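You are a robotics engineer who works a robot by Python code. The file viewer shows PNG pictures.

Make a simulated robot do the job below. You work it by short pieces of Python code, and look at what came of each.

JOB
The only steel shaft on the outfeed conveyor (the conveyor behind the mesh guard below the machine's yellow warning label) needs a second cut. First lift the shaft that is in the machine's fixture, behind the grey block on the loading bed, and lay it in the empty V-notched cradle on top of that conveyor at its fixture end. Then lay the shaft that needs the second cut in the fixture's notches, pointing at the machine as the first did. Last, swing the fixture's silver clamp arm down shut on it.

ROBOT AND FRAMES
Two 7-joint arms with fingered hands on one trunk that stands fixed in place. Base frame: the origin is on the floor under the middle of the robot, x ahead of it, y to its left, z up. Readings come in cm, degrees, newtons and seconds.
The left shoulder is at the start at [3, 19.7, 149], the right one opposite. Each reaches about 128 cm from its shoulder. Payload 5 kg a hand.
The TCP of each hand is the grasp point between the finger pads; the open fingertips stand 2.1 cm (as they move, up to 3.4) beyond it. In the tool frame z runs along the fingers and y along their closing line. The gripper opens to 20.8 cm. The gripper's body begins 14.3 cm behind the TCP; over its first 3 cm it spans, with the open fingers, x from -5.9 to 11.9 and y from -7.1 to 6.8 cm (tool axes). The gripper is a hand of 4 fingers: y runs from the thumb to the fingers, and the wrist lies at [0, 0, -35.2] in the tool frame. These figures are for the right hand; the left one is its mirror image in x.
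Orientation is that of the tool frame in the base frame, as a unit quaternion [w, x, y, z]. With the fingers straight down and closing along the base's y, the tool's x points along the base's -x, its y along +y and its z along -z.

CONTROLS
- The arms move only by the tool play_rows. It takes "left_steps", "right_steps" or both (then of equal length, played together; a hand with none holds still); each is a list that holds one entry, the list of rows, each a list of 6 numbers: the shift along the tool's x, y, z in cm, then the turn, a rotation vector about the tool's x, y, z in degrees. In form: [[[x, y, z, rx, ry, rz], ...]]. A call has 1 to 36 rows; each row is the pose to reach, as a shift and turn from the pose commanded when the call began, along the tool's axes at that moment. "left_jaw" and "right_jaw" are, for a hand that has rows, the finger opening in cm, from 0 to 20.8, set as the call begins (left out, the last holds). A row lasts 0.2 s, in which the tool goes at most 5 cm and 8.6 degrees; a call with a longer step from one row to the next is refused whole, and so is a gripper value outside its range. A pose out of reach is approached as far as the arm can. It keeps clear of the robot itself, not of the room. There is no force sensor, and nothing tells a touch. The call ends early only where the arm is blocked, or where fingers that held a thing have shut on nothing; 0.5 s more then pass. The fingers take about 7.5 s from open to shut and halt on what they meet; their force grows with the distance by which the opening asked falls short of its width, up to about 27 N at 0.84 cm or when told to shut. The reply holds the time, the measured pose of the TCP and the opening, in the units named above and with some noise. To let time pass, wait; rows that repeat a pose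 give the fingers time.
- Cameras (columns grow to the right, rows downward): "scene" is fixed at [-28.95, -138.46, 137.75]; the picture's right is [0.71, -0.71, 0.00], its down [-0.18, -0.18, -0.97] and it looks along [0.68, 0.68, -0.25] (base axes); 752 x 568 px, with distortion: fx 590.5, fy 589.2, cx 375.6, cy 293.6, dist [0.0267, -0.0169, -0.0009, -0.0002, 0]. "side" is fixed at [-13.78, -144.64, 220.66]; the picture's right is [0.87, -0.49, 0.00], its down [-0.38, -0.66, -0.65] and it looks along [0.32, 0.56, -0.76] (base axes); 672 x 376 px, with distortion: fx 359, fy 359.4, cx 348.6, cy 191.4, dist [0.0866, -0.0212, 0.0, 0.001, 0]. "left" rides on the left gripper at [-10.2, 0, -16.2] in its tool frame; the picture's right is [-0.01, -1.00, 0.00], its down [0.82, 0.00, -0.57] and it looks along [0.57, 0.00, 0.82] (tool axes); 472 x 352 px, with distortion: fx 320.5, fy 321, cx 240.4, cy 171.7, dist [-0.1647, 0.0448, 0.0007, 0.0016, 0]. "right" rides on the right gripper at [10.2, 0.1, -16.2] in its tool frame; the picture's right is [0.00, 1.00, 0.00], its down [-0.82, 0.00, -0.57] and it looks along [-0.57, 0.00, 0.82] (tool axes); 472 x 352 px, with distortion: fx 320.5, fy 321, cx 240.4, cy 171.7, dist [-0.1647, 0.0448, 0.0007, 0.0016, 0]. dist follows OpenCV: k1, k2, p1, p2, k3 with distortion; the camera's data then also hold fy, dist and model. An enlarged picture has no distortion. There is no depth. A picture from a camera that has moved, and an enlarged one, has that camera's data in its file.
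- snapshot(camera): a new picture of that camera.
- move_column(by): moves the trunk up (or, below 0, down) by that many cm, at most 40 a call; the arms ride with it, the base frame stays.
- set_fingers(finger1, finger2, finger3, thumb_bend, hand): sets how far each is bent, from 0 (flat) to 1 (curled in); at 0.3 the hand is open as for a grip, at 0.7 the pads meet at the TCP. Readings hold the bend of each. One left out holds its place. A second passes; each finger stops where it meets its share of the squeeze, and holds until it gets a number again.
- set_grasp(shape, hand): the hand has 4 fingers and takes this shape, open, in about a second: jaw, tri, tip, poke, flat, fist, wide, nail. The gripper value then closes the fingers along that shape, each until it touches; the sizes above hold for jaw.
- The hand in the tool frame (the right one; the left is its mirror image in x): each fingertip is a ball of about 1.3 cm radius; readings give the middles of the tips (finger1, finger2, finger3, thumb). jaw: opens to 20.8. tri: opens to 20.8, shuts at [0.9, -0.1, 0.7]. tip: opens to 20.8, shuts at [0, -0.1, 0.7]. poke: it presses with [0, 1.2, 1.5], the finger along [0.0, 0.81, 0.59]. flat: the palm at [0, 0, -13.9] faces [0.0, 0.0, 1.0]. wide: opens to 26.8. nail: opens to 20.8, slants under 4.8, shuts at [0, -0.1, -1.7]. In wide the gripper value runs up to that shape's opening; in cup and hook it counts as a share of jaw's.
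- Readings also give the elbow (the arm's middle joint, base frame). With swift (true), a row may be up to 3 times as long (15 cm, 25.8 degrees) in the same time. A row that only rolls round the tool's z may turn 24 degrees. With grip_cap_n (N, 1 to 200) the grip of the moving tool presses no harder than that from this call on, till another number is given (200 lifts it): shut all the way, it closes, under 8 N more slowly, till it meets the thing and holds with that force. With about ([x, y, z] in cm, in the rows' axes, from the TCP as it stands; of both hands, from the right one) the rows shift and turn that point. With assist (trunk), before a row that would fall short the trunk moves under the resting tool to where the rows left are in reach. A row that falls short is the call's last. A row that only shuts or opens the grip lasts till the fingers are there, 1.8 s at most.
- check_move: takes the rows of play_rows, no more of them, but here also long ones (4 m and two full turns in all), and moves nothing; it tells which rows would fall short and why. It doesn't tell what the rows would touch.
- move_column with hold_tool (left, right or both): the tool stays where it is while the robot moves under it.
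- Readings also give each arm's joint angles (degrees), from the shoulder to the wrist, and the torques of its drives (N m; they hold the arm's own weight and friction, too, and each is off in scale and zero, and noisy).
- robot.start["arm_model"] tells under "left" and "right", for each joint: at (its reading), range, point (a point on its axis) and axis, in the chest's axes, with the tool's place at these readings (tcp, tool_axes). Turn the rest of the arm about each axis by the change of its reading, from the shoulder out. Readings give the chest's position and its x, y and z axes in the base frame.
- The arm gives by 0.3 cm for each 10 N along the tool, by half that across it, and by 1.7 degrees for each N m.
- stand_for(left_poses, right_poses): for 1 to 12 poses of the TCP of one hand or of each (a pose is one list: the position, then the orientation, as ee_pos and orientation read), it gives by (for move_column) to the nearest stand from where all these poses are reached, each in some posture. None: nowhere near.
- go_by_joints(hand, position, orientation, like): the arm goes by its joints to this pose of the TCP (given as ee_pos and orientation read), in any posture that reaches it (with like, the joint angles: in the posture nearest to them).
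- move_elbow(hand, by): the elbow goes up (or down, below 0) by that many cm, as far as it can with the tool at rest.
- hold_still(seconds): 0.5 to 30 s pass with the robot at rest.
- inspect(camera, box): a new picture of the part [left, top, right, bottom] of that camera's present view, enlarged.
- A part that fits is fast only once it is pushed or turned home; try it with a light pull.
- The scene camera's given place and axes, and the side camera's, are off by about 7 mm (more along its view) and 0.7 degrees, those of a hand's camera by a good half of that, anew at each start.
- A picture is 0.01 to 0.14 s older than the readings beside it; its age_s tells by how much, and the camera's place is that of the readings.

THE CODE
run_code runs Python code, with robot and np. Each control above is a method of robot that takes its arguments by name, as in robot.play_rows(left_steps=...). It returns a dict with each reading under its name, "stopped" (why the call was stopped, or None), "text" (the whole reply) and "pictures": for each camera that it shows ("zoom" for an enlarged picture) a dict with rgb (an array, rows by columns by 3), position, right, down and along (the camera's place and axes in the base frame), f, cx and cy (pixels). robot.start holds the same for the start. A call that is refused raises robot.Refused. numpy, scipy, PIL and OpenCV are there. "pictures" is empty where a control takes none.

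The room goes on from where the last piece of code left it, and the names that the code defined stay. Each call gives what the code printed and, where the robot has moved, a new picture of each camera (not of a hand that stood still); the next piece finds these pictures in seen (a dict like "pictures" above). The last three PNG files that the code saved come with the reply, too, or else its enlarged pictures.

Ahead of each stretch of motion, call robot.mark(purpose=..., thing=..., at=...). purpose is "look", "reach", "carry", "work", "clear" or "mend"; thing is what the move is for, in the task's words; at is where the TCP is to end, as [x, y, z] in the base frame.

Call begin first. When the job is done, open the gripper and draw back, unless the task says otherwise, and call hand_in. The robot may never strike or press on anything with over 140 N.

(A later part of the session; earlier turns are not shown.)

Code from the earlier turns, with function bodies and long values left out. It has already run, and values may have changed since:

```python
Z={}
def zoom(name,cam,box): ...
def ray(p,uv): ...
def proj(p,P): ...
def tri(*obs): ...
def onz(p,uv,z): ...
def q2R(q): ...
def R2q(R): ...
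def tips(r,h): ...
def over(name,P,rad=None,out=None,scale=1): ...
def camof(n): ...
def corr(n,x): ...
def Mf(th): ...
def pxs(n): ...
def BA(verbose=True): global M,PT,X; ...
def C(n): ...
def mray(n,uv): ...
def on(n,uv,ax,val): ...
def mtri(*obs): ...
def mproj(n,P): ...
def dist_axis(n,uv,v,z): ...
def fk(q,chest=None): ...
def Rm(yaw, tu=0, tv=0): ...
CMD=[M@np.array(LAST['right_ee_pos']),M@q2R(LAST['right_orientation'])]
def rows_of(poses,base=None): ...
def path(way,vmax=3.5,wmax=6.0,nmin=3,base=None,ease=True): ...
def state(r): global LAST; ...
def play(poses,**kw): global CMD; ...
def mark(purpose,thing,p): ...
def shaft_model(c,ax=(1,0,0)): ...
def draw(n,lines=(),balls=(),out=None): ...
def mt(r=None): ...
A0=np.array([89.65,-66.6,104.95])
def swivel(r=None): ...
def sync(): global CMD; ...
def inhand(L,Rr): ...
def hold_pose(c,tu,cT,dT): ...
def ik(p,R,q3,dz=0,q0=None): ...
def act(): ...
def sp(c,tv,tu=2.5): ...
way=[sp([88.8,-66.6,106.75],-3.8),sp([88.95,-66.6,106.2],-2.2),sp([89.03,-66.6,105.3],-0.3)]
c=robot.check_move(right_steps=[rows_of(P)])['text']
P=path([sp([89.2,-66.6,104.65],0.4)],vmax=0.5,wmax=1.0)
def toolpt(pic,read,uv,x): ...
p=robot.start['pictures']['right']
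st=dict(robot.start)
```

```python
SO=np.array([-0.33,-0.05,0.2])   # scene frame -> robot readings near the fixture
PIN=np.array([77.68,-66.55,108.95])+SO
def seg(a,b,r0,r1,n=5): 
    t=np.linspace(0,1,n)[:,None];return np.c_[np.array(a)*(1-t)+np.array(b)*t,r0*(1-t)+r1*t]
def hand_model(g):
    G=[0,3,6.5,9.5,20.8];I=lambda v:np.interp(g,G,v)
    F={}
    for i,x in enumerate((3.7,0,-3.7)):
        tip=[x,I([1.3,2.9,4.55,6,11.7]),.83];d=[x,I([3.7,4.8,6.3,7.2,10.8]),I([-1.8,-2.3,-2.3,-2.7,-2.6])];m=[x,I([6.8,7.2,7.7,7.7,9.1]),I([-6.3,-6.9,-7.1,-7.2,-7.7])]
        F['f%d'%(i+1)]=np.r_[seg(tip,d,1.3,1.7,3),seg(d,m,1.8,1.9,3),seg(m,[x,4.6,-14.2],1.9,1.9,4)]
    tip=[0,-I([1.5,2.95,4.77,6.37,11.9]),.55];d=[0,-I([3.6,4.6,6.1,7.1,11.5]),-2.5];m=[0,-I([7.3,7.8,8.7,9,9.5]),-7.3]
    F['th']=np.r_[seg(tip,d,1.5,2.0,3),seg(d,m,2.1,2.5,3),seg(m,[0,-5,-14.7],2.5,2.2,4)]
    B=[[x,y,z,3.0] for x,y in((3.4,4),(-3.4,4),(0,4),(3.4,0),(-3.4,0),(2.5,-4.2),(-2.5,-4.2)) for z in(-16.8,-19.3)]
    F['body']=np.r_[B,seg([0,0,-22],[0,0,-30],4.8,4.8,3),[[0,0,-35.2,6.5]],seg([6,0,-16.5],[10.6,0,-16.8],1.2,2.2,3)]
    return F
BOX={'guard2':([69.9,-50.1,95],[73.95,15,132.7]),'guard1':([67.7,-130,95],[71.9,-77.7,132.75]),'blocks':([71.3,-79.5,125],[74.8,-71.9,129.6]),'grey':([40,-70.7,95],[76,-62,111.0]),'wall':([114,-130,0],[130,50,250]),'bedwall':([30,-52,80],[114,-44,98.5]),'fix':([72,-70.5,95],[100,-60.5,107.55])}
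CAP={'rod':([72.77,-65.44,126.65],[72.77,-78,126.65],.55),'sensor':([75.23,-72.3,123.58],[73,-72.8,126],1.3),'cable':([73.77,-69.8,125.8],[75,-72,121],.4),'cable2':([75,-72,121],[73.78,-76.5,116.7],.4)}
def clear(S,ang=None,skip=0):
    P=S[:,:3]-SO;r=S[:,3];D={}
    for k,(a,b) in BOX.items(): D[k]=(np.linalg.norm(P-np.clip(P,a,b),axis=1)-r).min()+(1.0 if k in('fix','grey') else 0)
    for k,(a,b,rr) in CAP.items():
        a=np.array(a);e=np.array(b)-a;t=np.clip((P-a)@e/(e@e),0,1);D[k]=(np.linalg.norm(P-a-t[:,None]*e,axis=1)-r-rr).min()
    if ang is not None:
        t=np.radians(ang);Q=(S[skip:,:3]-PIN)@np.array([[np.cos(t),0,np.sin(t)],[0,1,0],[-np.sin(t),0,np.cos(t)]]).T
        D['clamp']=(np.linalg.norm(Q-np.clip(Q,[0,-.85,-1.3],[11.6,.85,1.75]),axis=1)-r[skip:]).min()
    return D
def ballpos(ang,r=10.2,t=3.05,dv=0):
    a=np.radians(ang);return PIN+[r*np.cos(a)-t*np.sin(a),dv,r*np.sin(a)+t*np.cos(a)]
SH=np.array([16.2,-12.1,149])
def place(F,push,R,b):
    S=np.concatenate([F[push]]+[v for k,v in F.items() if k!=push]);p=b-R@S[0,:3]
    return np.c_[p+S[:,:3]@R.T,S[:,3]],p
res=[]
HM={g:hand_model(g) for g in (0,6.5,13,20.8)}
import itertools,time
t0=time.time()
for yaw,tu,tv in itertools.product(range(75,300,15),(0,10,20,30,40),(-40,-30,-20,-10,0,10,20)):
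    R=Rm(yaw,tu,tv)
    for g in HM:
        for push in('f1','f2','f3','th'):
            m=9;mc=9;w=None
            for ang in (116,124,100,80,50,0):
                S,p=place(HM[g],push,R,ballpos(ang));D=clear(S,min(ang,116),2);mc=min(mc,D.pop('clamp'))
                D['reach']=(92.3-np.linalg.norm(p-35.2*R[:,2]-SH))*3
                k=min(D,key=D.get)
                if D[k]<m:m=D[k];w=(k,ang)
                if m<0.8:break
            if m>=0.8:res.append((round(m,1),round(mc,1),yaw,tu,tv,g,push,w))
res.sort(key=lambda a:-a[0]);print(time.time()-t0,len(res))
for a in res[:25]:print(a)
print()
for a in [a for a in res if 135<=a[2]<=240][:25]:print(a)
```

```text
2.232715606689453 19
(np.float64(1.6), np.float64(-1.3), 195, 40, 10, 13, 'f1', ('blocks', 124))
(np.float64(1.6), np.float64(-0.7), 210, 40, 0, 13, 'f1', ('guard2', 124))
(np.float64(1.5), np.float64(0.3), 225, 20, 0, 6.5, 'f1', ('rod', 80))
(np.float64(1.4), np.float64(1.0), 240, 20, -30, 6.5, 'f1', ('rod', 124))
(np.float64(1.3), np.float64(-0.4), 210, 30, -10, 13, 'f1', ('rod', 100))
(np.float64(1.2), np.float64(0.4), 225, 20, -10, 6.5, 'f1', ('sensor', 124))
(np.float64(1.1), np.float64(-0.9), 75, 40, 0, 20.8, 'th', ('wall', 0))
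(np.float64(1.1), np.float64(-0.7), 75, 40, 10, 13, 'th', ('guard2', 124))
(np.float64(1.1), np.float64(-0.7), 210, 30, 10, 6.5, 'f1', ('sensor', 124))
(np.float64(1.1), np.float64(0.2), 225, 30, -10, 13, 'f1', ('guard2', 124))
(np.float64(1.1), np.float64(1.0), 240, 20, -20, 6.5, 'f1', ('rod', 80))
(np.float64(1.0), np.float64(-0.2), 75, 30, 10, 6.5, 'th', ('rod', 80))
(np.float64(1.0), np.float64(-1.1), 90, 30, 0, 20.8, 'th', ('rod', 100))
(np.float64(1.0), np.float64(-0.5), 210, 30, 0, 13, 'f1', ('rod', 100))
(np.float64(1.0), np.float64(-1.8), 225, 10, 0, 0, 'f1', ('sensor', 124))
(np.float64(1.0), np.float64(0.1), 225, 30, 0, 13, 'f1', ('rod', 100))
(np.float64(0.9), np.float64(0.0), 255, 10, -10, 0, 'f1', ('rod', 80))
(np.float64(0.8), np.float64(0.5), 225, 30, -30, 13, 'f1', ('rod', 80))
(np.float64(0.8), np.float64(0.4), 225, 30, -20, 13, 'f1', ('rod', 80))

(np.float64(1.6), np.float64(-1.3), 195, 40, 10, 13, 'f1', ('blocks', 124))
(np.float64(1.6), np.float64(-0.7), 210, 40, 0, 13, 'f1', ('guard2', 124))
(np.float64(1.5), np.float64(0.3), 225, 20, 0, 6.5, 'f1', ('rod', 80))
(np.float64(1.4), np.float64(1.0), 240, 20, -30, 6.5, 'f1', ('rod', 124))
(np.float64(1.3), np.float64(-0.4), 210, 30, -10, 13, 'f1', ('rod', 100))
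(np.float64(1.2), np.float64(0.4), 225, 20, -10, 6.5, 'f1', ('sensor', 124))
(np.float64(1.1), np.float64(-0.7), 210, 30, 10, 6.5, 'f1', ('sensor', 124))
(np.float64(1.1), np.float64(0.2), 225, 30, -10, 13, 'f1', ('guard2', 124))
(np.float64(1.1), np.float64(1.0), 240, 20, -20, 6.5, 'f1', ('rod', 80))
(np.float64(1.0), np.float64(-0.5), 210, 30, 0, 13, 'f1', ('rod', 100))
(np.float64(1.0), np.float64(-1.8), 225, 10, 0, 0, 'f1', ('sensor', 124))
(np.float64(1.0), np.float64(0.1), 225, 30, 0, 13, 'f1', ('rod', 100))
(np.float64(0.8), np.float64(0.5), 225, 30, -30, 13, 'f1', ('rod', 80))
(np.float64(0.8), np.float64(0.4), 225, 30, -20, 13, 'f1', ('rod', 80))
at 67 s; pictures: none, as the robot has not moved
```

```python
from scipy.optimize import minimize
ANG=(125,116,105,92,78,62,45,22,0)
def Rat(x,ang):
    s=np.clip((116-ang)/116,0,1);y=x[:3]+s*x[3:6];return Rm(*y)
def score(x,push,verbose=False):
    g=np.clip(x[6],0,20.8);F=hand_model(g);m=9;mc=9
    for ang in ANG:
        R=Rat(x,ang);S,p=place(F,push,R,ballpos(ang));D=clear(S,min(ang,116),1);c=D.pop('clamp');mc=min(mc,c)
        D['fix']+=1.5;D['grey']+=1
        w=p-35.2*R[:,2];D['reach']=(92.3-np.linalg.norm(w-SH))*3
        # forearm, elbow swivelled 60 deg
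        a=(w-SH);d=np.linalg.norm(a);a/=d;up=np.array([0,0,1])-a[2]*a;up/=np.linalg.norm(up)
        l=(48**2-45**2+d*d)/(2*d);h=np.sqrt(max(48**2-l*l,0));e=SH+a*l+h*(up*.5+np.cross(a,up)*.866)
        D['fore']=min(v for k,v in clear(seg(e,w,5,4.3,16)).items())
        k=min(D,key=D.get);m=min(m,D[k])
        if verbose:print(ang,k,round(D[k],1),'clamp',round(c,1),'wrist',w.round(0))
    return m-4*max(0,-mc)-0.006*np.linalg.norm(x[3:6])
res=[];t0=time.time()
for push,yaws in(('th',(45,75,105,135)),('f1',(195,225,255,285)),('f3',(255,300))):
    for yaw,tu,tv,g in itertools.product(yaws,(15,35,55),(-65,-40,-10,20),(6.5,13,19)):
        x=np.array([yaw,tu,tv,0,0,0,g],float);res.append((score(x,push),push,x))
res.sort(key=lambda a:-a[0]);out=[]
for s,push,x in res[:14]:
    o=minimize(lambda x:-score(x,push),x,method='Nelder-Mead',options=dict(maxfev=350,initial_simplex=np.r_[[x],x+np.diag([12,10,10,20,15,15,3.])]))
    out.append((-o.fun,push,o.x));print(round(s,1),round(-o.fun,1),push,o.x.round(0))
    if time.time()-t0>45:break
```

```text
0.7 2.0 f1 [233.  16.  -6. -25.  28. -14.   5.]
0.1 1.5 f1 [205.  44. -53.   7.  -2.  23.  18.]
-0.1 0.6 f1 [230.  32. -64.  -4.   2.  -1.  15.]
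-0.2 0.9 f1 [264.  19. -35. -32.  -6.  12.  -0.]
-0.4 1.3 f1 [214.  39. -38.  -1.   2.   3.  16.]
-0.4 1.3 f1 [235.  27. -54. -49.  17.  51.  12.]
-0.5 0.4 f1 [194.  51. -67.  21.  -7.  -1.  21.]
-0.6 1.5 f1 [236.  22. -37. -29.  16.  11.   9.]
-0.7 1.5 f1 [205.  48. -60. -10.   3.  31.  21.]
-0.8 1.9 f1 [231.  19. -11.  -9.  26.   9.   7.]
-0.8 0.3 f1 [277.  20. -64.   1.  -6.   2.  12.]
-0.9 0.5 f1 [271.  24. -53. -30.  -6.  18.   7.]
-0.9 1.3 th [ 38.  48. -59.  15.  -8.  22.  19.]
-0.9 0.3 f1 [257.  23. -45. -41.  37.  27.  24.]
at 67 s; pictures: none, as the robot has not moved
```

```python
ANG=(124,116,108,100,92,84,76,66,55,40,20,0)
def Rat(x,ang):
    s=np.clip((116-ang)/50,0,1);return Rm(*(x[:3]+s*x[3:6]))
RC=9.8
def score2(x,verbose=False):
    g=np.clip(x[6],0,20.8);F=hand_model(g);m=9;mc=9;mo=9
    for ang in ANG:
        R=Rat(x,ang);S,p=place(F,'f1',R,ballpos(ang,RC,dv=.1));D=clear(S,min(ang,116),10);co=D.pop('clamp');mo=min(mo,co)
        c=clear(S[:10],min(ang,116),1)['clamp'];mc=min(mc,c)
        D['fix']+=1.0;D['grey']+=1
        w=p-35.2*R[:,2];D['reach']=(92.0-np.linalg.norm(w-SH))*3
        a=(w-SH);d=np.linalg.norm(a);a/=d;up=np.array([0,0,1])-a[2]*a;up/=np.linalg.norm(up)
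        l=(48**2-45**2+d*d)/(2*d);h=np.sqrt(max(48**2-l*l,0));e=SH+a*l+h*(up*.5+np.cross(a,up)*.866)
        D['fore']=min(v for k,v in clear(seg(e,w,5,4.3,16)).items())-1
        k=min(D,key=D.get);m=min(m,D[k])
        if verbose:print(ang,{k:round(float(v),1) for k,v in D.items() if v<4},'clamp',round(c,1),round(co,1),'wrist',w.round(0),'thumb',S[30,:3].round(1))
    return m-4*max(0,-mc)-2*max(0,1.0-mo)-0.008*np.linalg.norm(x[3:6])
best=[]
for x in ([233,16,-6,-10,12,-6,5],[231,19,-11,-4,11,4,7],[238,20,-28,-10,5,15,6.5],[222,24,0,0,5,-5,8]):
    x=np.array(x,float)
    for it in range(2):
        o=minimize(lambda x:-score2(x),x,method='Nelder-Mead',options=dict(maxfev=300,initial_simplex=np.r_[[x],x+np.diag([6,5,8,8,8,8,2.])]));x=o.x
    best.append((-o.fun,x));print(round(-o.fun,2),x.round(1))
XB=max(best,key=lambda a:a[0])[1];score2(XB,True)
```

```text
1.47 [236.6  14.1 -12.6   3.9   9.5  -2.5   4.6]
1.43 [233.7  16.   -4.2   3.8  10.1  -6.8   4.8]
1.41 [236.1  14.8 -18.    3.5   8.4   0.    5.2]
1.44 [237.7  15.8 -16.6   2.3   6.5   2.9   4.5]
124 {'guard2': 2.6, 'blocks': 3.9, 'rod': 2.7, 'sensor': 2.5, 'cable': 3.0, 'cable2': 3.3} clamp 1.6 1.0 wrist [ 67. -57. 151.] thumb [ 77.3 -67.2 117.9]
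116 {'guard2': 2.9, 'rod': 4.0, 'sensor': 3.2, 'cable': 3.7, 'cable2': 4.0} clamp 0.2 1.0 wrist [ 68. -57. 152.] thumb [ 78.3 -67.2 118.9]
108 {'guard2': 2.6, 'rod': 3.9, 'sensor': 4.0} clamp 0.5 1.0 wrist [ 68. -56. 152.] thumb [ 79.4 -67.1 119.9]
100 {'guard2': 2.2, 'rod': 3.1} clamp 0.7 1.0 wrist [ 69. -55. 153.] thumb [ 80.6 -66.9 120.7]
92 {'guard2': 1.8, 'rod': 2.3} clamp 0.9 1.0 wrist [ 71. -54. 153.] thumb [ 81.9 -66.8 121.3]
84 {'guard2': 1.6, 'rod': 1.7} clamp 1.0 1.0 wrist [ 72. -53. 153.] thumb [ 83.3 -66.7 121.7]
76 {'guard2': 1.6, 'rod': 1.6} clamp 1.2 1.0 wrist [ 73. -52. 153.] thumb [ 84.7 -66.5 121.9]
66 {'guard2': 1.8, 'rod': 1.9} clamp 1.3 1.0 wrist [ 74. -51. 152.] thumb [ 86.5 -66.4 121.9]
55 {'guard2': 3.1, 'rod': 2.8} clamp 1.3 1.0 wrist [ 76. -51. 151.] thumb [ 88.4 -66.4 121.5]
40 {} clamp 1.3 1.0 wrist [ 79. -51. 150.] thumb [ 90.8 -66.4 120.3]
20 {} clamp 1.1 1.0 wrist [ 81. -51. 148.] thumb [ 93.5 -66.4 117.9]
0 {'fix': 3.5} clamp 0.8 1.1 wrist [ 83. -51. 145.] thumb [ 95.1 -66.4 114.7]
at 67 s; pictures: none, as the robot has not moved
```

```python
XB=np.array([236.6,14.1,-12.0,3.5,9.5,-2.5,4.8]);F=hand_model(XB[6])
def fpose(b,R): return (place(F,'f1',R,b)[1],R)
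def minclear(P,g=None,verbose=False,ang=116):
    m=9
    for i,(p,R) in enumerate(P):
        FF=F if g is None else hand_model(g[i])
        S=np.concatenate(list(FF.values()));S=np.c_[p+S[:,:3]@R.T,S[:,3]];D=clear(S,ang);D.pop('fix');D['clamp']+=1.2
        k=min(D,key=D.get);m=min(m,D[k])
        if verbose:print(p.round(1),k,round(D[k],1),'reach',np.linalg.norm(p-35.2*R[:,2]-SH).round(1))
    return m
UP=(np.array([88.6,-66.5,111.5]),Rm(180,2.5,0))
PRE=fpose(ballpos(122,RC,dv=.1),Rat(XB,122))
def ways(y): return [fpose(y[0:3],Rm(*y[3:6])),fpose(y[6:9],Rm(*y[9:12])),fpose(y[12:15],Rm(*y[15:18])),PRE]
y0=np.array([80,-63.5,118.5,218,7,-5, 73.5,-62.8,121.5,232,5,-9, 69.6,-64.2,119.5,236,9,-11.])
def cost(y): return -min(2.8,minclear(path(ways(y),vmax=1.2,wmax=5,base=UP,ease=False)))+0.002*np.sum(((y-y0)/np.tile([1,1,1,4,4,4],3))**2)
print(cost(y0))
o=minimize(cost,y0,method='Nelder-Mead',options=dict(maxfev=500,initial_simplex=np.r_[[y0],y0+np.diag(np.tile([1,1,1,4,4,4.],3))]));Y=o.x;print(o.fun,Y)
minclear(path(ways(Y),vmax=1.8,wmax=6,base=UP),verbose=True)
```

```text
-1.4297641404179926
-2.205451415399658 [ 80.04 -63.38 118.61 218.14   7.23  -4.58  73.55 -63.05 121.63 232.49
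   5.09  -8.61  68.74 -63.83 119.26 236.44   9.39 -10.86]
[ 88.6 -66.4 111.7] rod 3.0 reach 89.6
[ 88.6 -66.3 112.3] rod 3.2 reach 89.2
[ 88.5 -66.1 113.1] rod 3.5 reach 88.6
[ 88.2 -65.7 114.3] rod 4.0 reach 87.7
[ 87.8 -65.4 115.6] blocks 4.1 reach 86.4
[ 87.2 -65.  116.9] blocks 4.3 reach 85.1
[ 86.5 -64.5 118.2] blocks 4.8 reach 83.6
[ 85.5 -64.  119.6] blocks 5.4 reach 82.0
[ 84.3 -63.5 120.8] rod 4.4 reach 80.4
[ 82.8 -63.  121.7] rod 3.3 reach 78.7
[ 81.3 -62.6 122.5] rod 2.6 reach 77.0
[ 79.6 -62.4 123.1] rod 2.3 reach 75.4
[ 77.8 -62.3 123.1] guard2 2.2 reach 73.9
[ 76.1 -62.4 122.6] guard2 2.3 reach 71.9
[ 74.5 -62.5 121.8] guard2 2.3 reach 69.7
[ 73.7 -62.8 120.4] guard2 2.4 reach 67.7
[ 73.8 -63.7 119.1] clamp 2.2 reach 67.4
[ 74.1 -64.5 118.2] clamp 2.2 reach 67.5
[ 74.4 -65.  117.7] clamp 2.2 reach 67.7
[ 74.5 -65.2 117.4] clamp 2.2 reach 67.8
at 67 s; pictures: none, as the robot has not moved
```

```python
ERR=np.array([0.15,-0.08,0.0])
def cm(w): return [(np.array(p)-ERR,R) for p,R in w]
W=ways(Y)
P=path(cm([([88.68,-66.65,106.5],Rm(180,2.5,0.2)),UP,W[0]]),vmax=2.0,wmax=6)
print(minclear(P,g=[6.6]*len(P)))
c=robot.check_move(right_steps=[rows_of(P)])['text'];print(c)
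if c.startswith('every'):
    mark('reach','silver clamp arm',W[0][0])
    r=play(P);swivel()
    zoom('s39','scene',[290,130,640,545]);draw('s39',shaft_model([89.1,-66.6,104.95]),mt()-SO)
    zoom('r32','right',[0,0,472,352]);zoom('d22','side',[290,225,420,335])
```

```text
2.7623594289807576
every row is in reach
right fingertips at the last pose, as now bent (base frame): [[12.5, -100.5, 118.4], [16.2, -100.8, 118.3], [19.9, -101.3, 118.3], [15.2, -110.0, 120.0]]
16 rows
t 71.5 stopped None tcp [ 85.09 -63.85 119.97] err [ 0.06 -0.03  0.04] roterr [-0.44  0.1  -0.22] gap 6.49
 tips tool [[3.71, 4.61, 0.85], [-0.03, 4.63, 1.0], [-3.68, 4.56, 0.85], [-0.02, -4.77, 0.62]] bend [0.57, 0.57, 0.57, 0.58]
 tips m [[79.42, -62.65, 118.5], [82.37, -60.36, 118.27], [85.28, -58.16, 118.35], [88.05, -67.63, 120.09]]
 q [-67.0, -49.2, -110.2, 68.1, -65.4, 68.8, -131.8] tau [-1.02, 52.68, 18.17, -13.36, -0.54, -0.27, 0.08] elbow [ 39.11 -50.61 165.03] chest [0.35, -0.68, 148.66]
 swivel 54.8 rad 22.1 forearm axis to guard 25.2
s39 (567, 752, 3) {'position': array([ -28.95, -138.46,  137.75]), 'right': array([ 0.71, -0.71,  0.  ]), 'down': array([-0.18, -0.18, -0.97]), 'along': array([ 0.68,  0.68, -0.25]), 'f': 808.0, 'cx': 254.3, 'cy': 223.5, 'age_s': 0.046}
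r32 (351, 472, 3) {'position': array([   6.3 , -101.67,  136.1 ]), 'right': array([ 0.12,  0.98, -0.15]), 'down': array([ 0.83, -0.01,  0.55]), 'along': array([ 0.54, -0.19, -0.82]), 'f': 277.3, 'cx': 242.4, 'cy': 171.2, 'age_s': 0.022}
d22 (378, 672, 3) {'position': array([ -13.78, -144.64,  220.66]), 'right': array([ 0.87, -0.49,  0.  ]), 'down': array([-0.38, -0.66, -0.65]), 'along': array([ 0.32,  0.56, -0.76]), 'f': 1253.0, 'cx': 313.9, 'cy': -116.7, 'age_s': 0.033}
at 72 s; pictures: scene, right, side, s39.png, r32.png, d22.png
```

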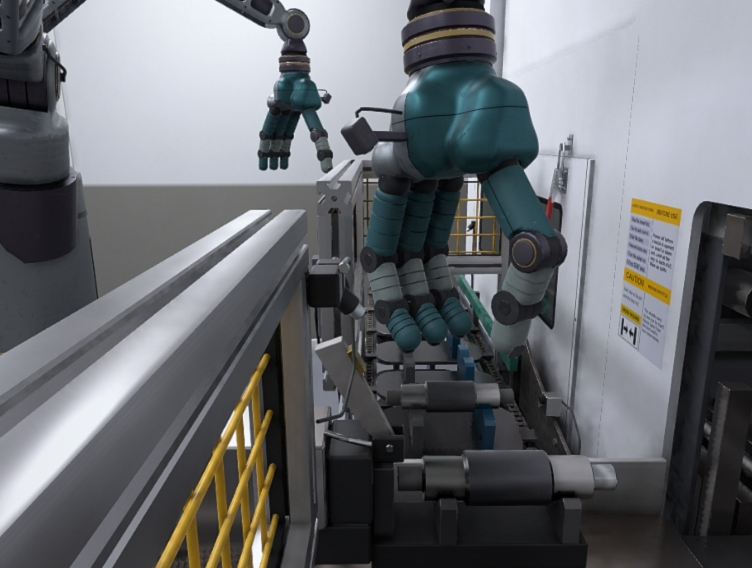

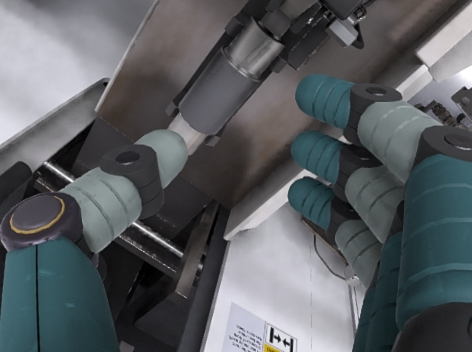

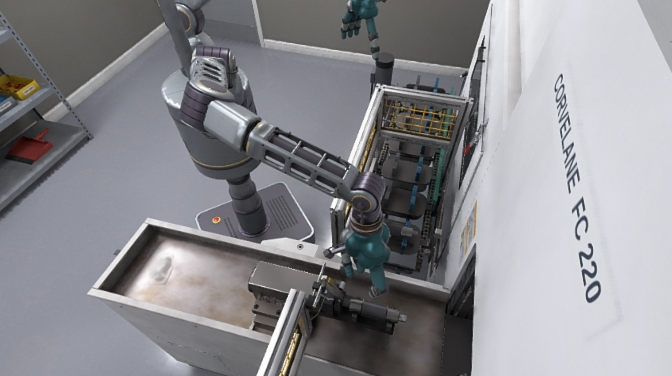

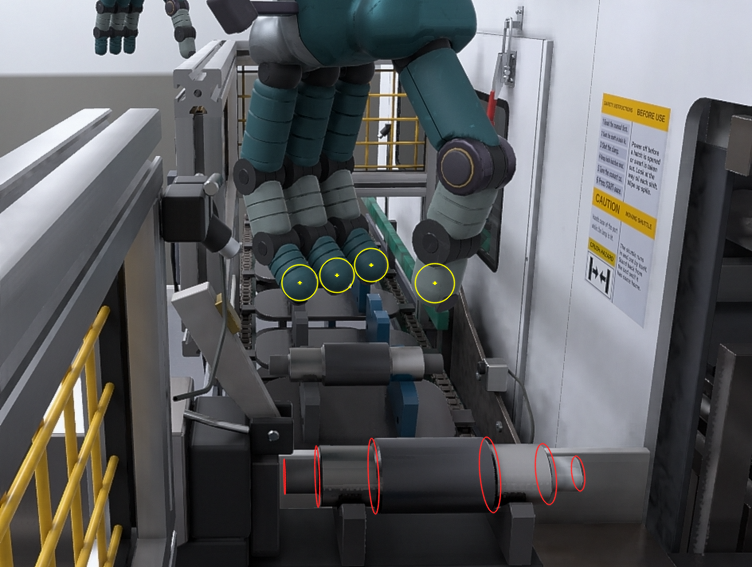

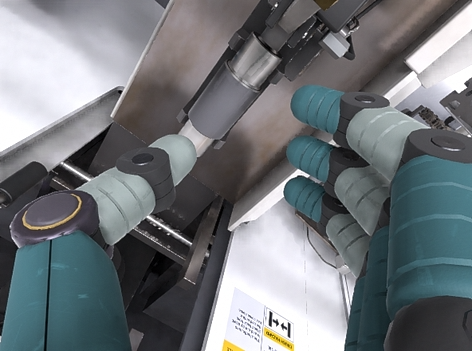

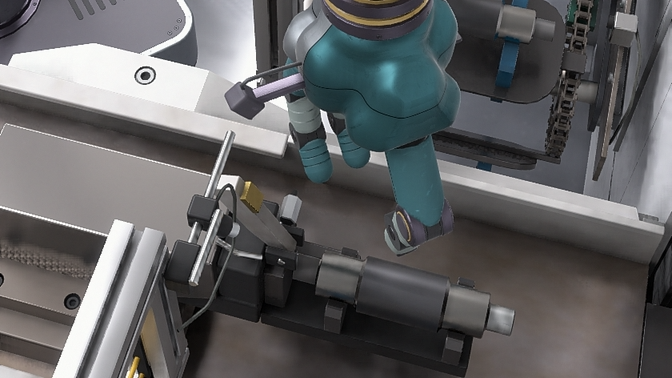

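```python
F['body']=np.r_[F['body'],[[-6.0,0,-17.5,1.3]]]
P=path(cm(W[1:]),vmax=1.6,wmax=5)
ARC=lambda angs:[fpose(ballpos(a,RC,dv=.1),Rat(XB,a)) for a in angs]
m=minclear([(p+ERR,R) for p,R in P]);print(m,[round(float(minclear([w],ang=a)),1) for a,w in zip(ANG,ARC(ANG))])
c=robot.check_move(right_steps=[rows_of(P+cm(ARC(ANG[1:])))])['text'];print(c)
print(ik(*PRE,-108),ik(*ARC([70])[0],-108))
if c.startswith('every') and m>1.8:
    mark('reach','silver clamp arm',PRE[0])
    r=play(P,right_jaw=4.8);swivel()
    zoom('s40','scene',[240,110,460,470]);draw('s40',[],mt()-SO)
    zoom('r33','right',[100,0,400,230]);zoom('d23','side',[275,215,385,320])
```

```text
2.191157097643685 [1.2, 1.2, 1.2, 1.2, 1.2, 1.2, 1.2, 1.2, 1.2, 1.2, 1.2, 1.2]
every row is in reach
right fingertips at the last pose, as now bent (base frame): [[15.0, -107.8, 111.8], [18.6, -107.0, 110.9], [22.1, -106.2, 110.2], [21.3, -115.0, 115.1]]
(array([ -47.,  -41., -108.,   97.,  -74.,   47., -137.]), 19.7, np.float64(0.0), array([ 67.01, -56.69, 151.08])) (array([ -56.,  -42., -108.,   93.,  -87.,   53., -129.]), 19.8, np.float64(0.0), array([ 73.95, -51.23, 152.5 ]))
15 rows
t 74.8 stopped None tcp [ 74.27 -65.26 117.32] err [-0.06 -0.17 -0.13] roterr [-0.18  0.2  -0.17] gap 4.82
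 tips tool [[3.72, 3.68, 0.84], [-0.03, 3.65, 0.85], [-3.72, 3.67, 0.83], [0.05, -3.9, 0.59]] bend [0.61, 0.61, 0.61, 0.61]
 tips m [[69.4, -66.63, 115.75], [71.53, -63.57, 115.4], [73.59, -60.52, 115.07], [77.49, -67.45, 117.95]]
 q [-46.1, -42.5, -106.5, 97.0, -76.1, 47.7, -135.7] tau [1.9, 41.1, 18.77, -12.56, -1.05, -0.64, 0.07] elbow [ 27.75 -52.22 172.17] chest [0.46, -0.55, 148.89]
 swivel 45.7 rad 31.5 forearm axis to guard 19.8
s40 (567, 752, 3) {'position': array([ -28.95, -138.46,  137.75]), 'right': array([ 0.71, -0.71,  0.  ]), 'down': array([-0.18, -0.18, -0.97]), 'along': array([ 0.68,  0.68, -0.25]), 'f': 930.5, 'cx': 416.1, 'cy': 288.8, 'age_s': 0.035}
r33 (351, 472, 3) {'position': array([ -2.46, -95.38, 133.48]), 'right': array([-0.21,  0.93, -0.3 ]), 'down': array([0.82, 0.33, 0.47]), 'along': array([ 0.54, -0.15, -0.83]), 'f': 452.2, 'cx': 221.0, 'cy': 264.8, 'age_s': 0.045}
d23 (378, 672, 3) {'position': array([ -13.78, -144.64,  220.66]), 'right': array([ 0.87, -0.49,  0.  ]), 'down': array([-0.38, -0.66, -0.65]), 'along': array([ 0.32,  0.56, -0.76]), 'f': 1308.6, 'cx': 403.4, 'cy': -85.7, 'age_s': 0.055}
at 75 s; pictures: scene, right, side, s40.png, r33.png, d23.png
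```

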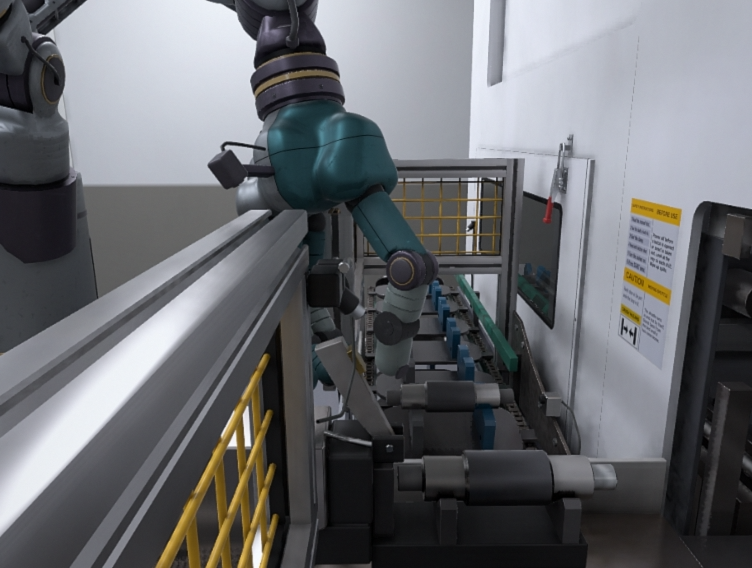

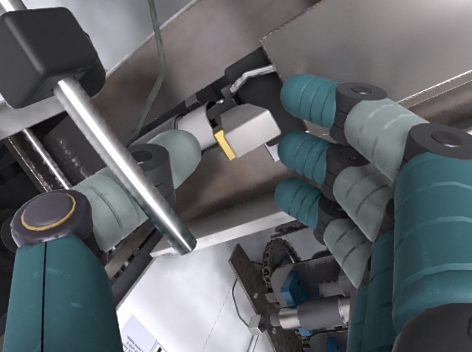

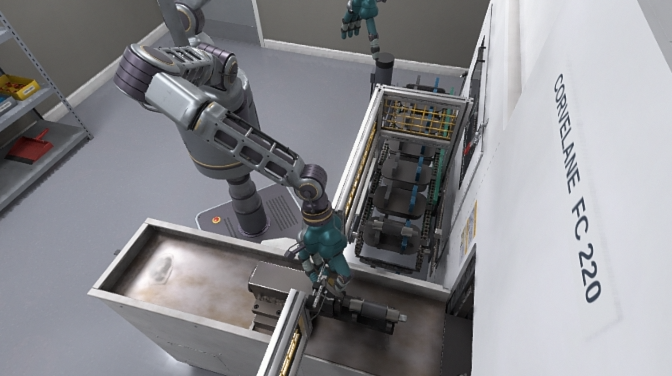

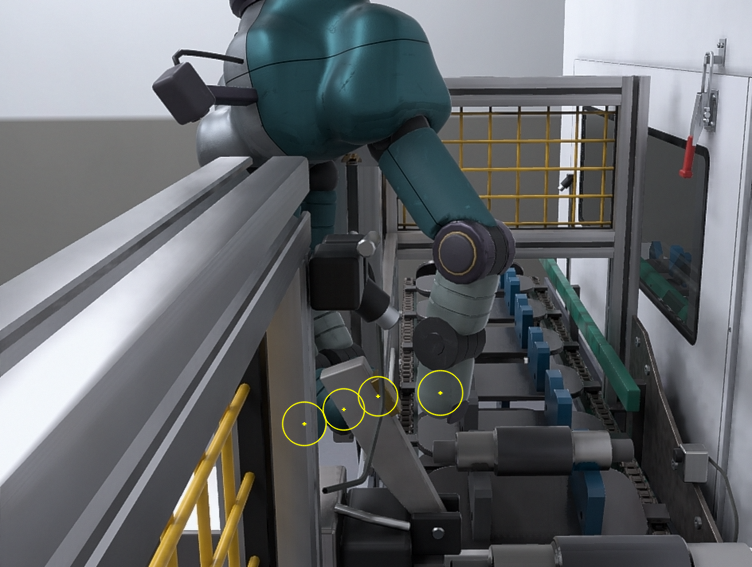

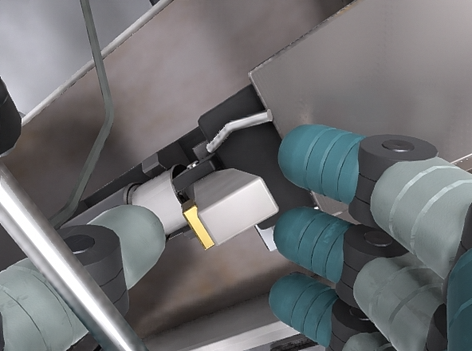

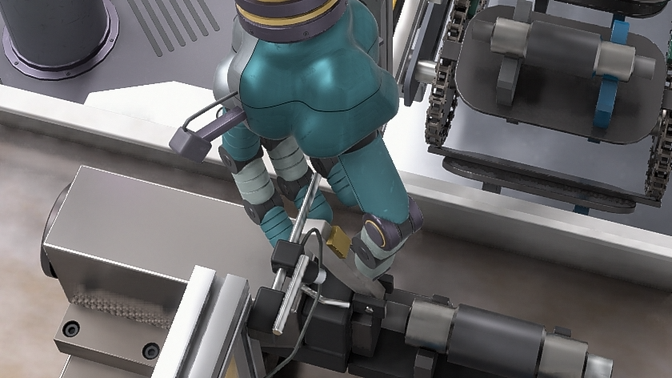

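```python
Z['r34']=seen['right']
print([on('r33',uv,2,z) for uv,z in [((262,178),118.75),((278,211),118.75),((197,209),119.55),((214,244),119.55)]])
print('rod end',on('r34',(186,245),2,126.8),mtri(('r34',(186,245)),('d21',(319,49))))
print(mt())
zoom('r35','right',[190,60,350,180])
```

```text
[array([ 70.74, -67.16, 118.75]), array([ 70.83, -65.85, 118.75]), array([ 73.14, -67.39, 119.55]), array([ 73.32, -65.95, 119.55])]
rod end [ 72.46 -65.91 126.8 ] (array([ 72.79, -65.62, 126.55]), [0.14, 0.14])
[[ 69.4  -66.63 115.75]
 [ 71.53 -63.57 115.4 ]
 [ 73.59 -60.52 115.07]
 [ 77.49 -67.45 117.95]]
r35 (351, 472, 3) {'position': array([ -2.46, -95.38, 133.48]), 'right': array([-0.21,  0.93, -0.3 ]), 'down': array([0.82, 0.33, 0.47]), 'along': array([ 0.54, -0.15, -0.83]), 'f': 902.7, 'cx': 148.4, 'cy': 327.0, 'age_s': 0.045}
at 75 s; pictures: r35.png
```

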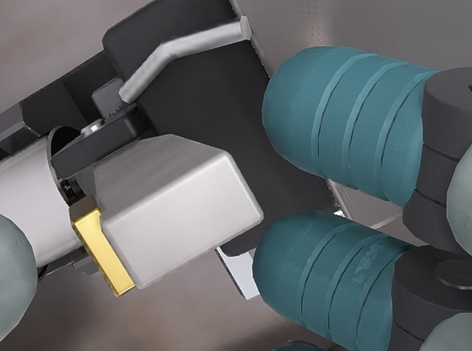

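```python
ERR=np.array([0.03,-0.12,-0.08])
angs=[120.5,118,115,111,106,100,94,88,82,76,70,65,61,59]
P=cm(ARC(angs))
mark('work','silver clamp arm',P[-1][0])
r=play(P)
zoom('s41','scene',[290,200,630,540]);draw('s41',[],mt()-SO)
zoom('r36','right',[100,0,400,230]);zoom('d24','side',[290,225,420,335])
```

```text
14 rows
t 78.1 stopped None tcp [ 84.64 -64.53 120.74] err [0.08 0.03 0.09] roterr [-0.29  0.02 -0.  ] gap 4.81
 tips tool [[3.69, 3.54, 0.84], [-0.03, 3.65, 0.85], [-3.72, 3.67, 0.83], [0.05, -3.9, 0.59]] bend [0.62, 0.61, 0.61, 0.61]
 tips m [[80.01, -66.44, 119.38], [81.89, -63.35, 118.49], [83.81, -60.31, 117.66], [87.93, -66.41, 121.83]]
 q [-60.4, -41.1, -112.4, 90.6, -86.7, 51.9, -128.1] tau [-1.01, 45.6, 18.41, -14.18, -2.01, -0.42, 0.04] elbow [ 35.34 -49.66 171.4 ] chest [0.48, -0.55, 148.89]
s41 (567, 752, 3) {'position': array([ -28.95, -138.46,  137.75]), 'right': array([ 0.71, -0.71,  0.  ]), 'down': array([-0.18, -0.18, -0.97]), 'along': array([ 0.68,  0.68, -0.25]), 'f': 985.9, 'cx': 235.9, 'cy': 156.2, 'age_s': 0.041}
r36 (351, 472, 3) {'position': array([   6.88, -100.21,  137.26]), 'right': array([-0.29,  0.86, -0.41]), 'down': array([0.84, 0.43, 0.32]), 'along': array([ 0.45, -0.25, -0.85]), 'f': 452.2, 'cx': 221.0, 'cy': 264.8, 'age_s': 0.051}
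d24 (378, 672, 3) {'position': array([ -13.78, -144.64,  220.66]), 'right': array([ 0.87, -0.49,  0.  ]), 'down': array([-0.38, -0.66, -0.65]), 'along': array([ 0.32,  0.56, -0.76]), 'f': 1253.0, 'cx': 313.9, 'cy': -116.7, 'age_s': 0.028}
at 78 s; pictures: scene, right, side, s41.png, r36.png, d24.png
```

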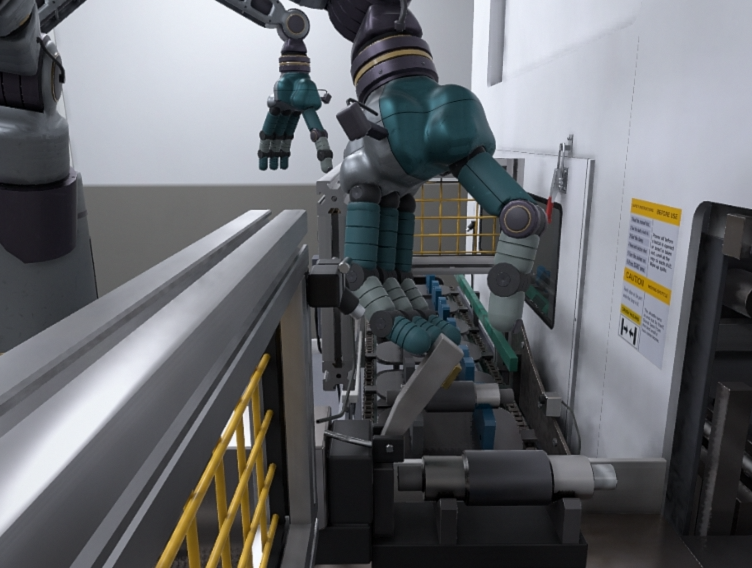

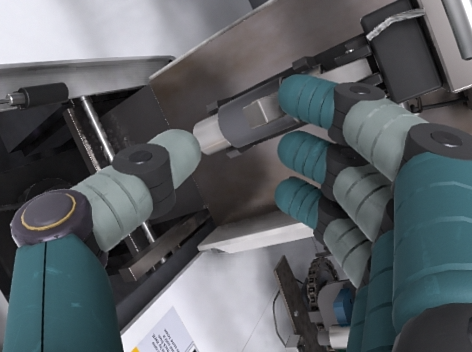

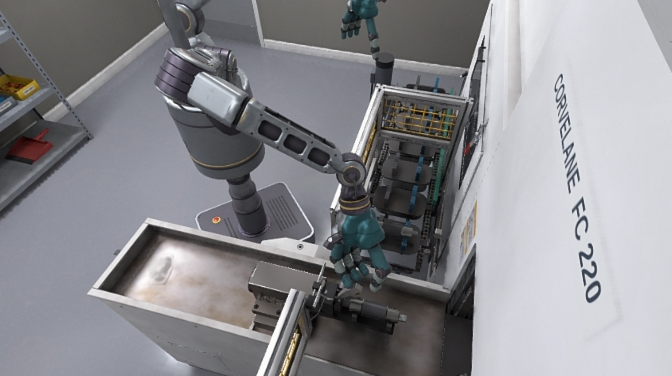

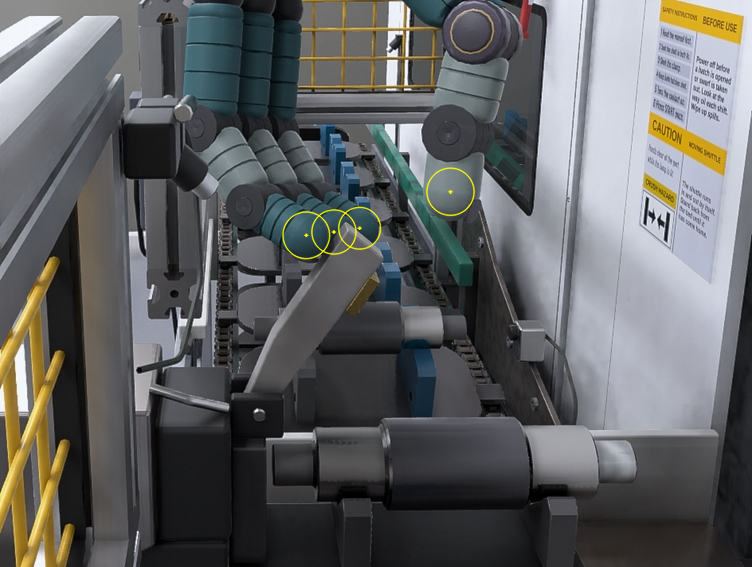

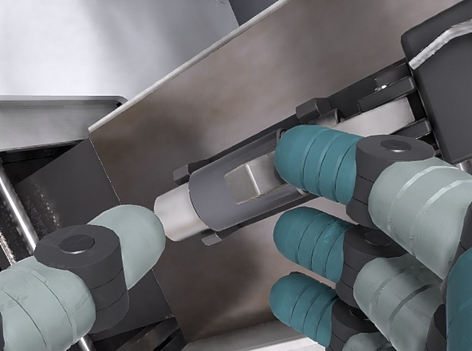

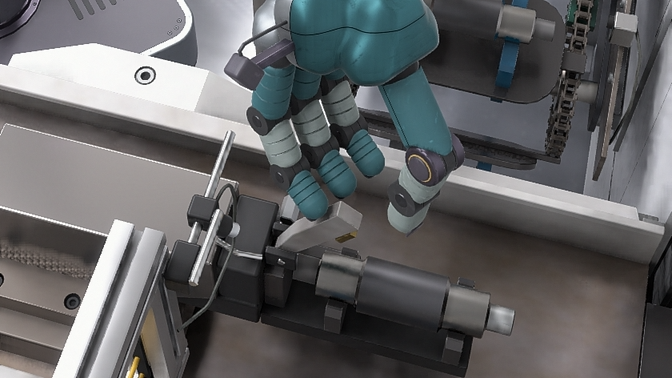

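```python
pin_s=PIN-SO
for uv in [(347,223),(378,277),(356,315)]:
    d=on('s41',uv,1,-67.3)-pin_s;print(np.hypot(d[0],d[2]).round(2),np.degrees(np.arctan2(d[2],d[0])).round(1))
angs=[57,53,47,40,33,26,19,13,8,4.5,2,0.5,0]
P=[]
for a in angs:
    s=(59-a)/59;y=XB[:3]+XB[3:6]+s*np.array([0,-5,5])
    P.append(fpose(ballpos(a,RC,dv=.05),Rm(*y)))
print(minclear(P[-1:],ang=0))
P=cm(P)
c=robot.check_move(right_steps=[rows_of(P)])['text'];print(c)
if c.startswith('every'):
    mark('work','silver clamp arm',P[-1][0])
    r=play(P)
    zoom('s42','scene',[365,395,565,530]);draw('s42',[],mt()[:1]-SO)
    zoom('r37','right',[100,0,400,230]);zoom('d25','side',[320,275,420,338])
```

```text
12.21 66.7
10.42 50.6
7.95 46.7
1.199999999999997
every row is in reach
right fingertips at the last pose, as now bent (base frame): [[15.4, -108.8, 112.4], [18.9, -107.8, 111.6], [22.4, -106.9, 110.9], [21.1, -114.6, 114.1]]
13 rows
t 81.0 stopped None tcp [ 92.14 -64.83 113.41] err [ 0.09 -0.07 -0.05] roterr [-0.43 -0.26  0.07] gap 4.79
 tips tool [[3.67, 3.57, 0.76], [-0.03, 3.65, 0.85], [-3.72, 3.67, 0.83], [0.05, -3.9, 0.59]] bend [0.61, 0.61, 0.61, 0.61]
 tips m [[87.37, -66.54, 112.34], [89.22, -63.45, 111.5], [91.1, -60.36, 110.78], [95.49, -66.8, 114.06]]
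 q [-74.8, -53.8, -115.9, 68.2, -83.0, 60.6, -140.9] tau [-2.87, 53.45, 17.2, -12.12, -1.5, -0.66, 0.09] elbow [ 43.64 -49.56 160.62] chest [0.5, -0.54, 148.9]
s42 (567, 752, 3) {'position': array([ -28.95, -138.46,  137.75]), 'right': array([ 0.71, -0.71,  0.  ]), 'down': array([-0.18, -0.18, -0.97]), 'along': array([ 0.68,  0.68, -0.25]), 'f': 2225.9, 'cx': 39.9, 'cy': -352.9, 'age_s': 0.048}
r37 (351, 472, 3) {'position': array([  12.15, -107.57,  130.64]), 'right': array([-0.28,  0.91, -0.31]), 'down': array([0.84, 0.39, 0.37]), 'along': array([ 0.46, -0.15, -0.88]), 'f': 452.2, 'cx': 221.0, 'cy': 264.8, 'age_s': 0.024}
d25 (378, 672, 3) {'position': array([ -13.78, -144.64,  220.66]), 'right': array([ 0.87, -0.49,  0.  ]), 'down': array([-0.38, -0.66, -0.65]), 'along': array([ 0.32,  0.56, -0.76]), 'f': 2199.6, 'cx': 206.4, 'cy': -507.5, 'age_s': 0.035}
at 81 s; pictures: scene, right, side, s42.png, r37.png, d25.png
```

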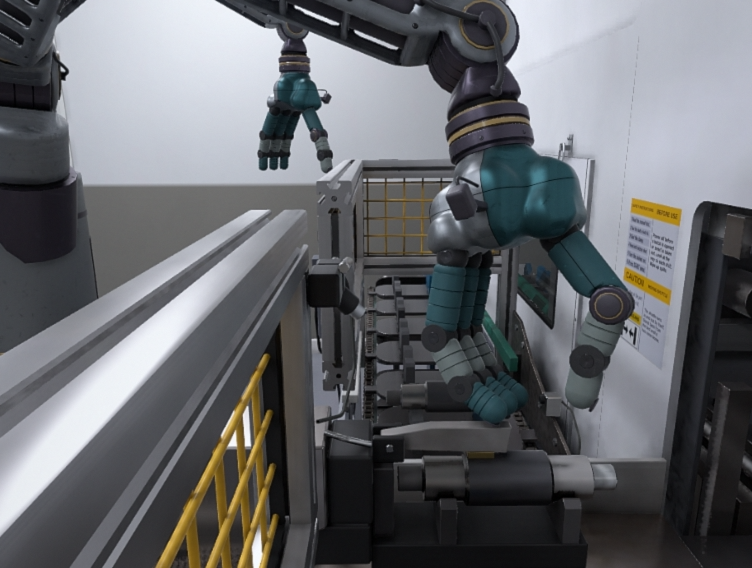

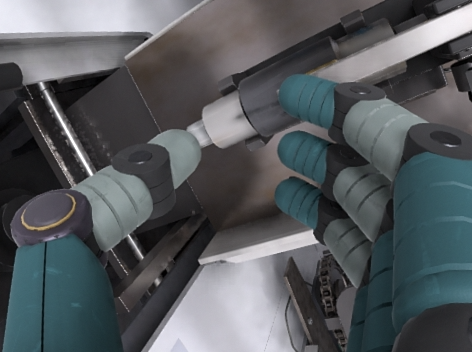

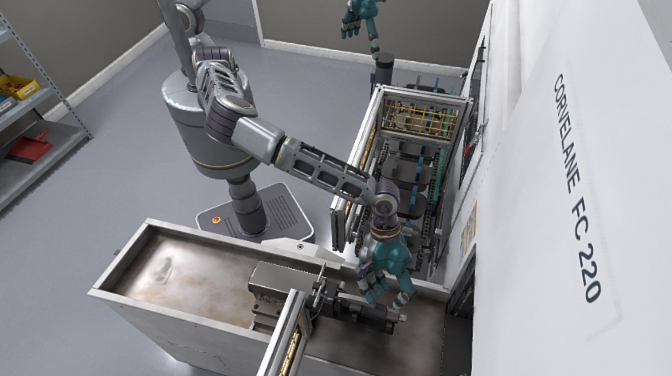

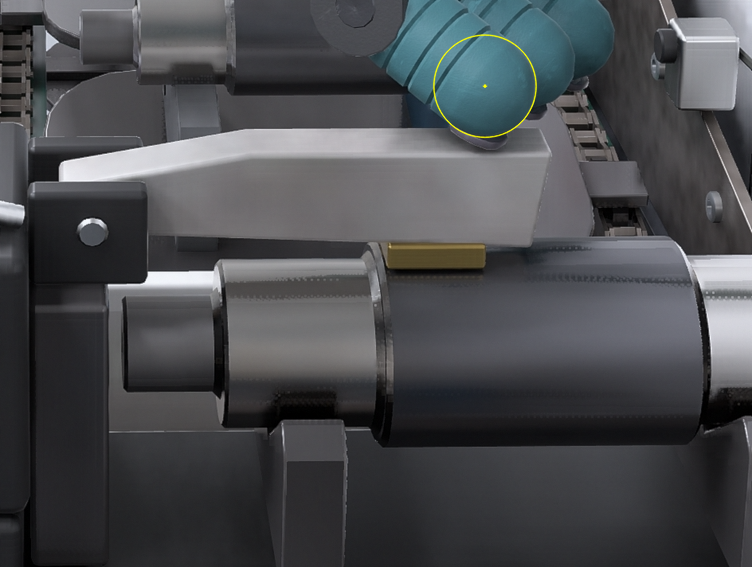

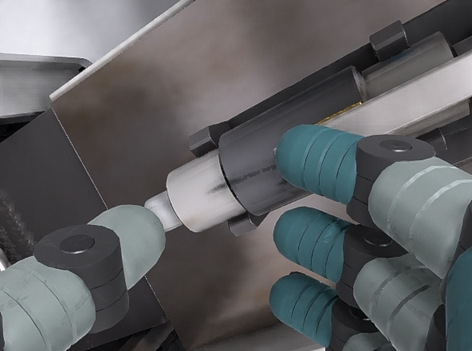

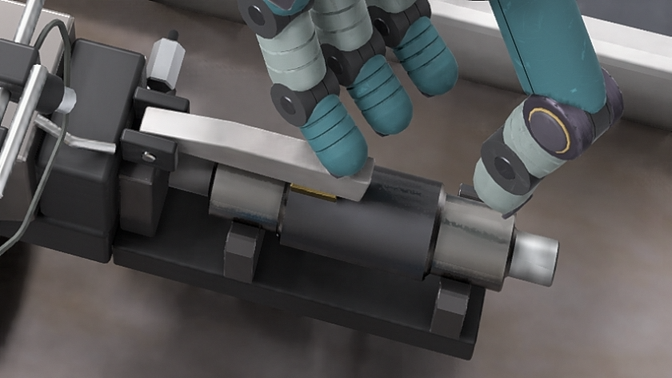

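```python
print('pad bottom',on('s42',(437,269),1,-67.45),'top',on('s42',(400,156),1,-67.4))
zoom('s43','scene',[440,410,540,485])
p=CMD[0]+[0.05,0,-0.45]
mark('work','silver clamp arm',p)
r=play(path([(p,CMD[1])],vmax=0.5))
zoom('s44','scene',[440,410,540,485])
```

```text
pad bottom [ 86.5  -67.45 107.51] top [ 85.45 -67.4  110.67]
s43 (567, 752, 3) {'position': array([ -28.95, -138.46,  137.75]), 'right': array([ 0.71, -0.71,  0.  ]), 'down': array([-0.18, -0.18, -0.97]), 'along': array([ 0.68,  0.68, -0.25]), 'f': 4453.7, 'cx': -484.9, 'cy': -877.6, 'age_s': 0.048}
4 rows
t 82.3 stopped None tcp [ 92.13 -64.84 113.45] err [ 0.03 -0.07  0.44] roterr [-0.33  0.22 -0.11] gap 4.81
 tips tool [[3.71, 3.49, 0.69], [-0.03, 3.65, 0.85], [-3.72, 3.67, 0.83], [0.05, -3.9, 0.59]] bend [0.62, 0.61, 0.61, 0.61]
 tips m [[87.39, -66.58, 112.51], [89.21, -63.45, 111.56], [91.09, -60.36, 110.83], [95.48, -66.82, 114.07]]
 q [-75.4, -54.2, -116.1, 67.1, -82.8, 61.4, -141.4] tau [-2.35, 49.18, 15.13, -10.89, -1.06, -0.85, 0.12] elbow [ 43.98 -49.42 160.37] chest [0.4, -0.35, 148.86]
s44 (567, 752, 3) {'position': array([ -28.95, -138.46,  137.75]), 'right': array([ 0.71, -0.71,  0.  ]), 'down': array([-0.18, -0.18, -0.97]), 'along': array([ 0.68,  0.68, -0.25]), 'f': 4453.7, 'cx': -484.9, 'cy': -877.6, 'age_s': 0.027}
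at 82 s; pictures: scene, side, s43.png, s44.png
```

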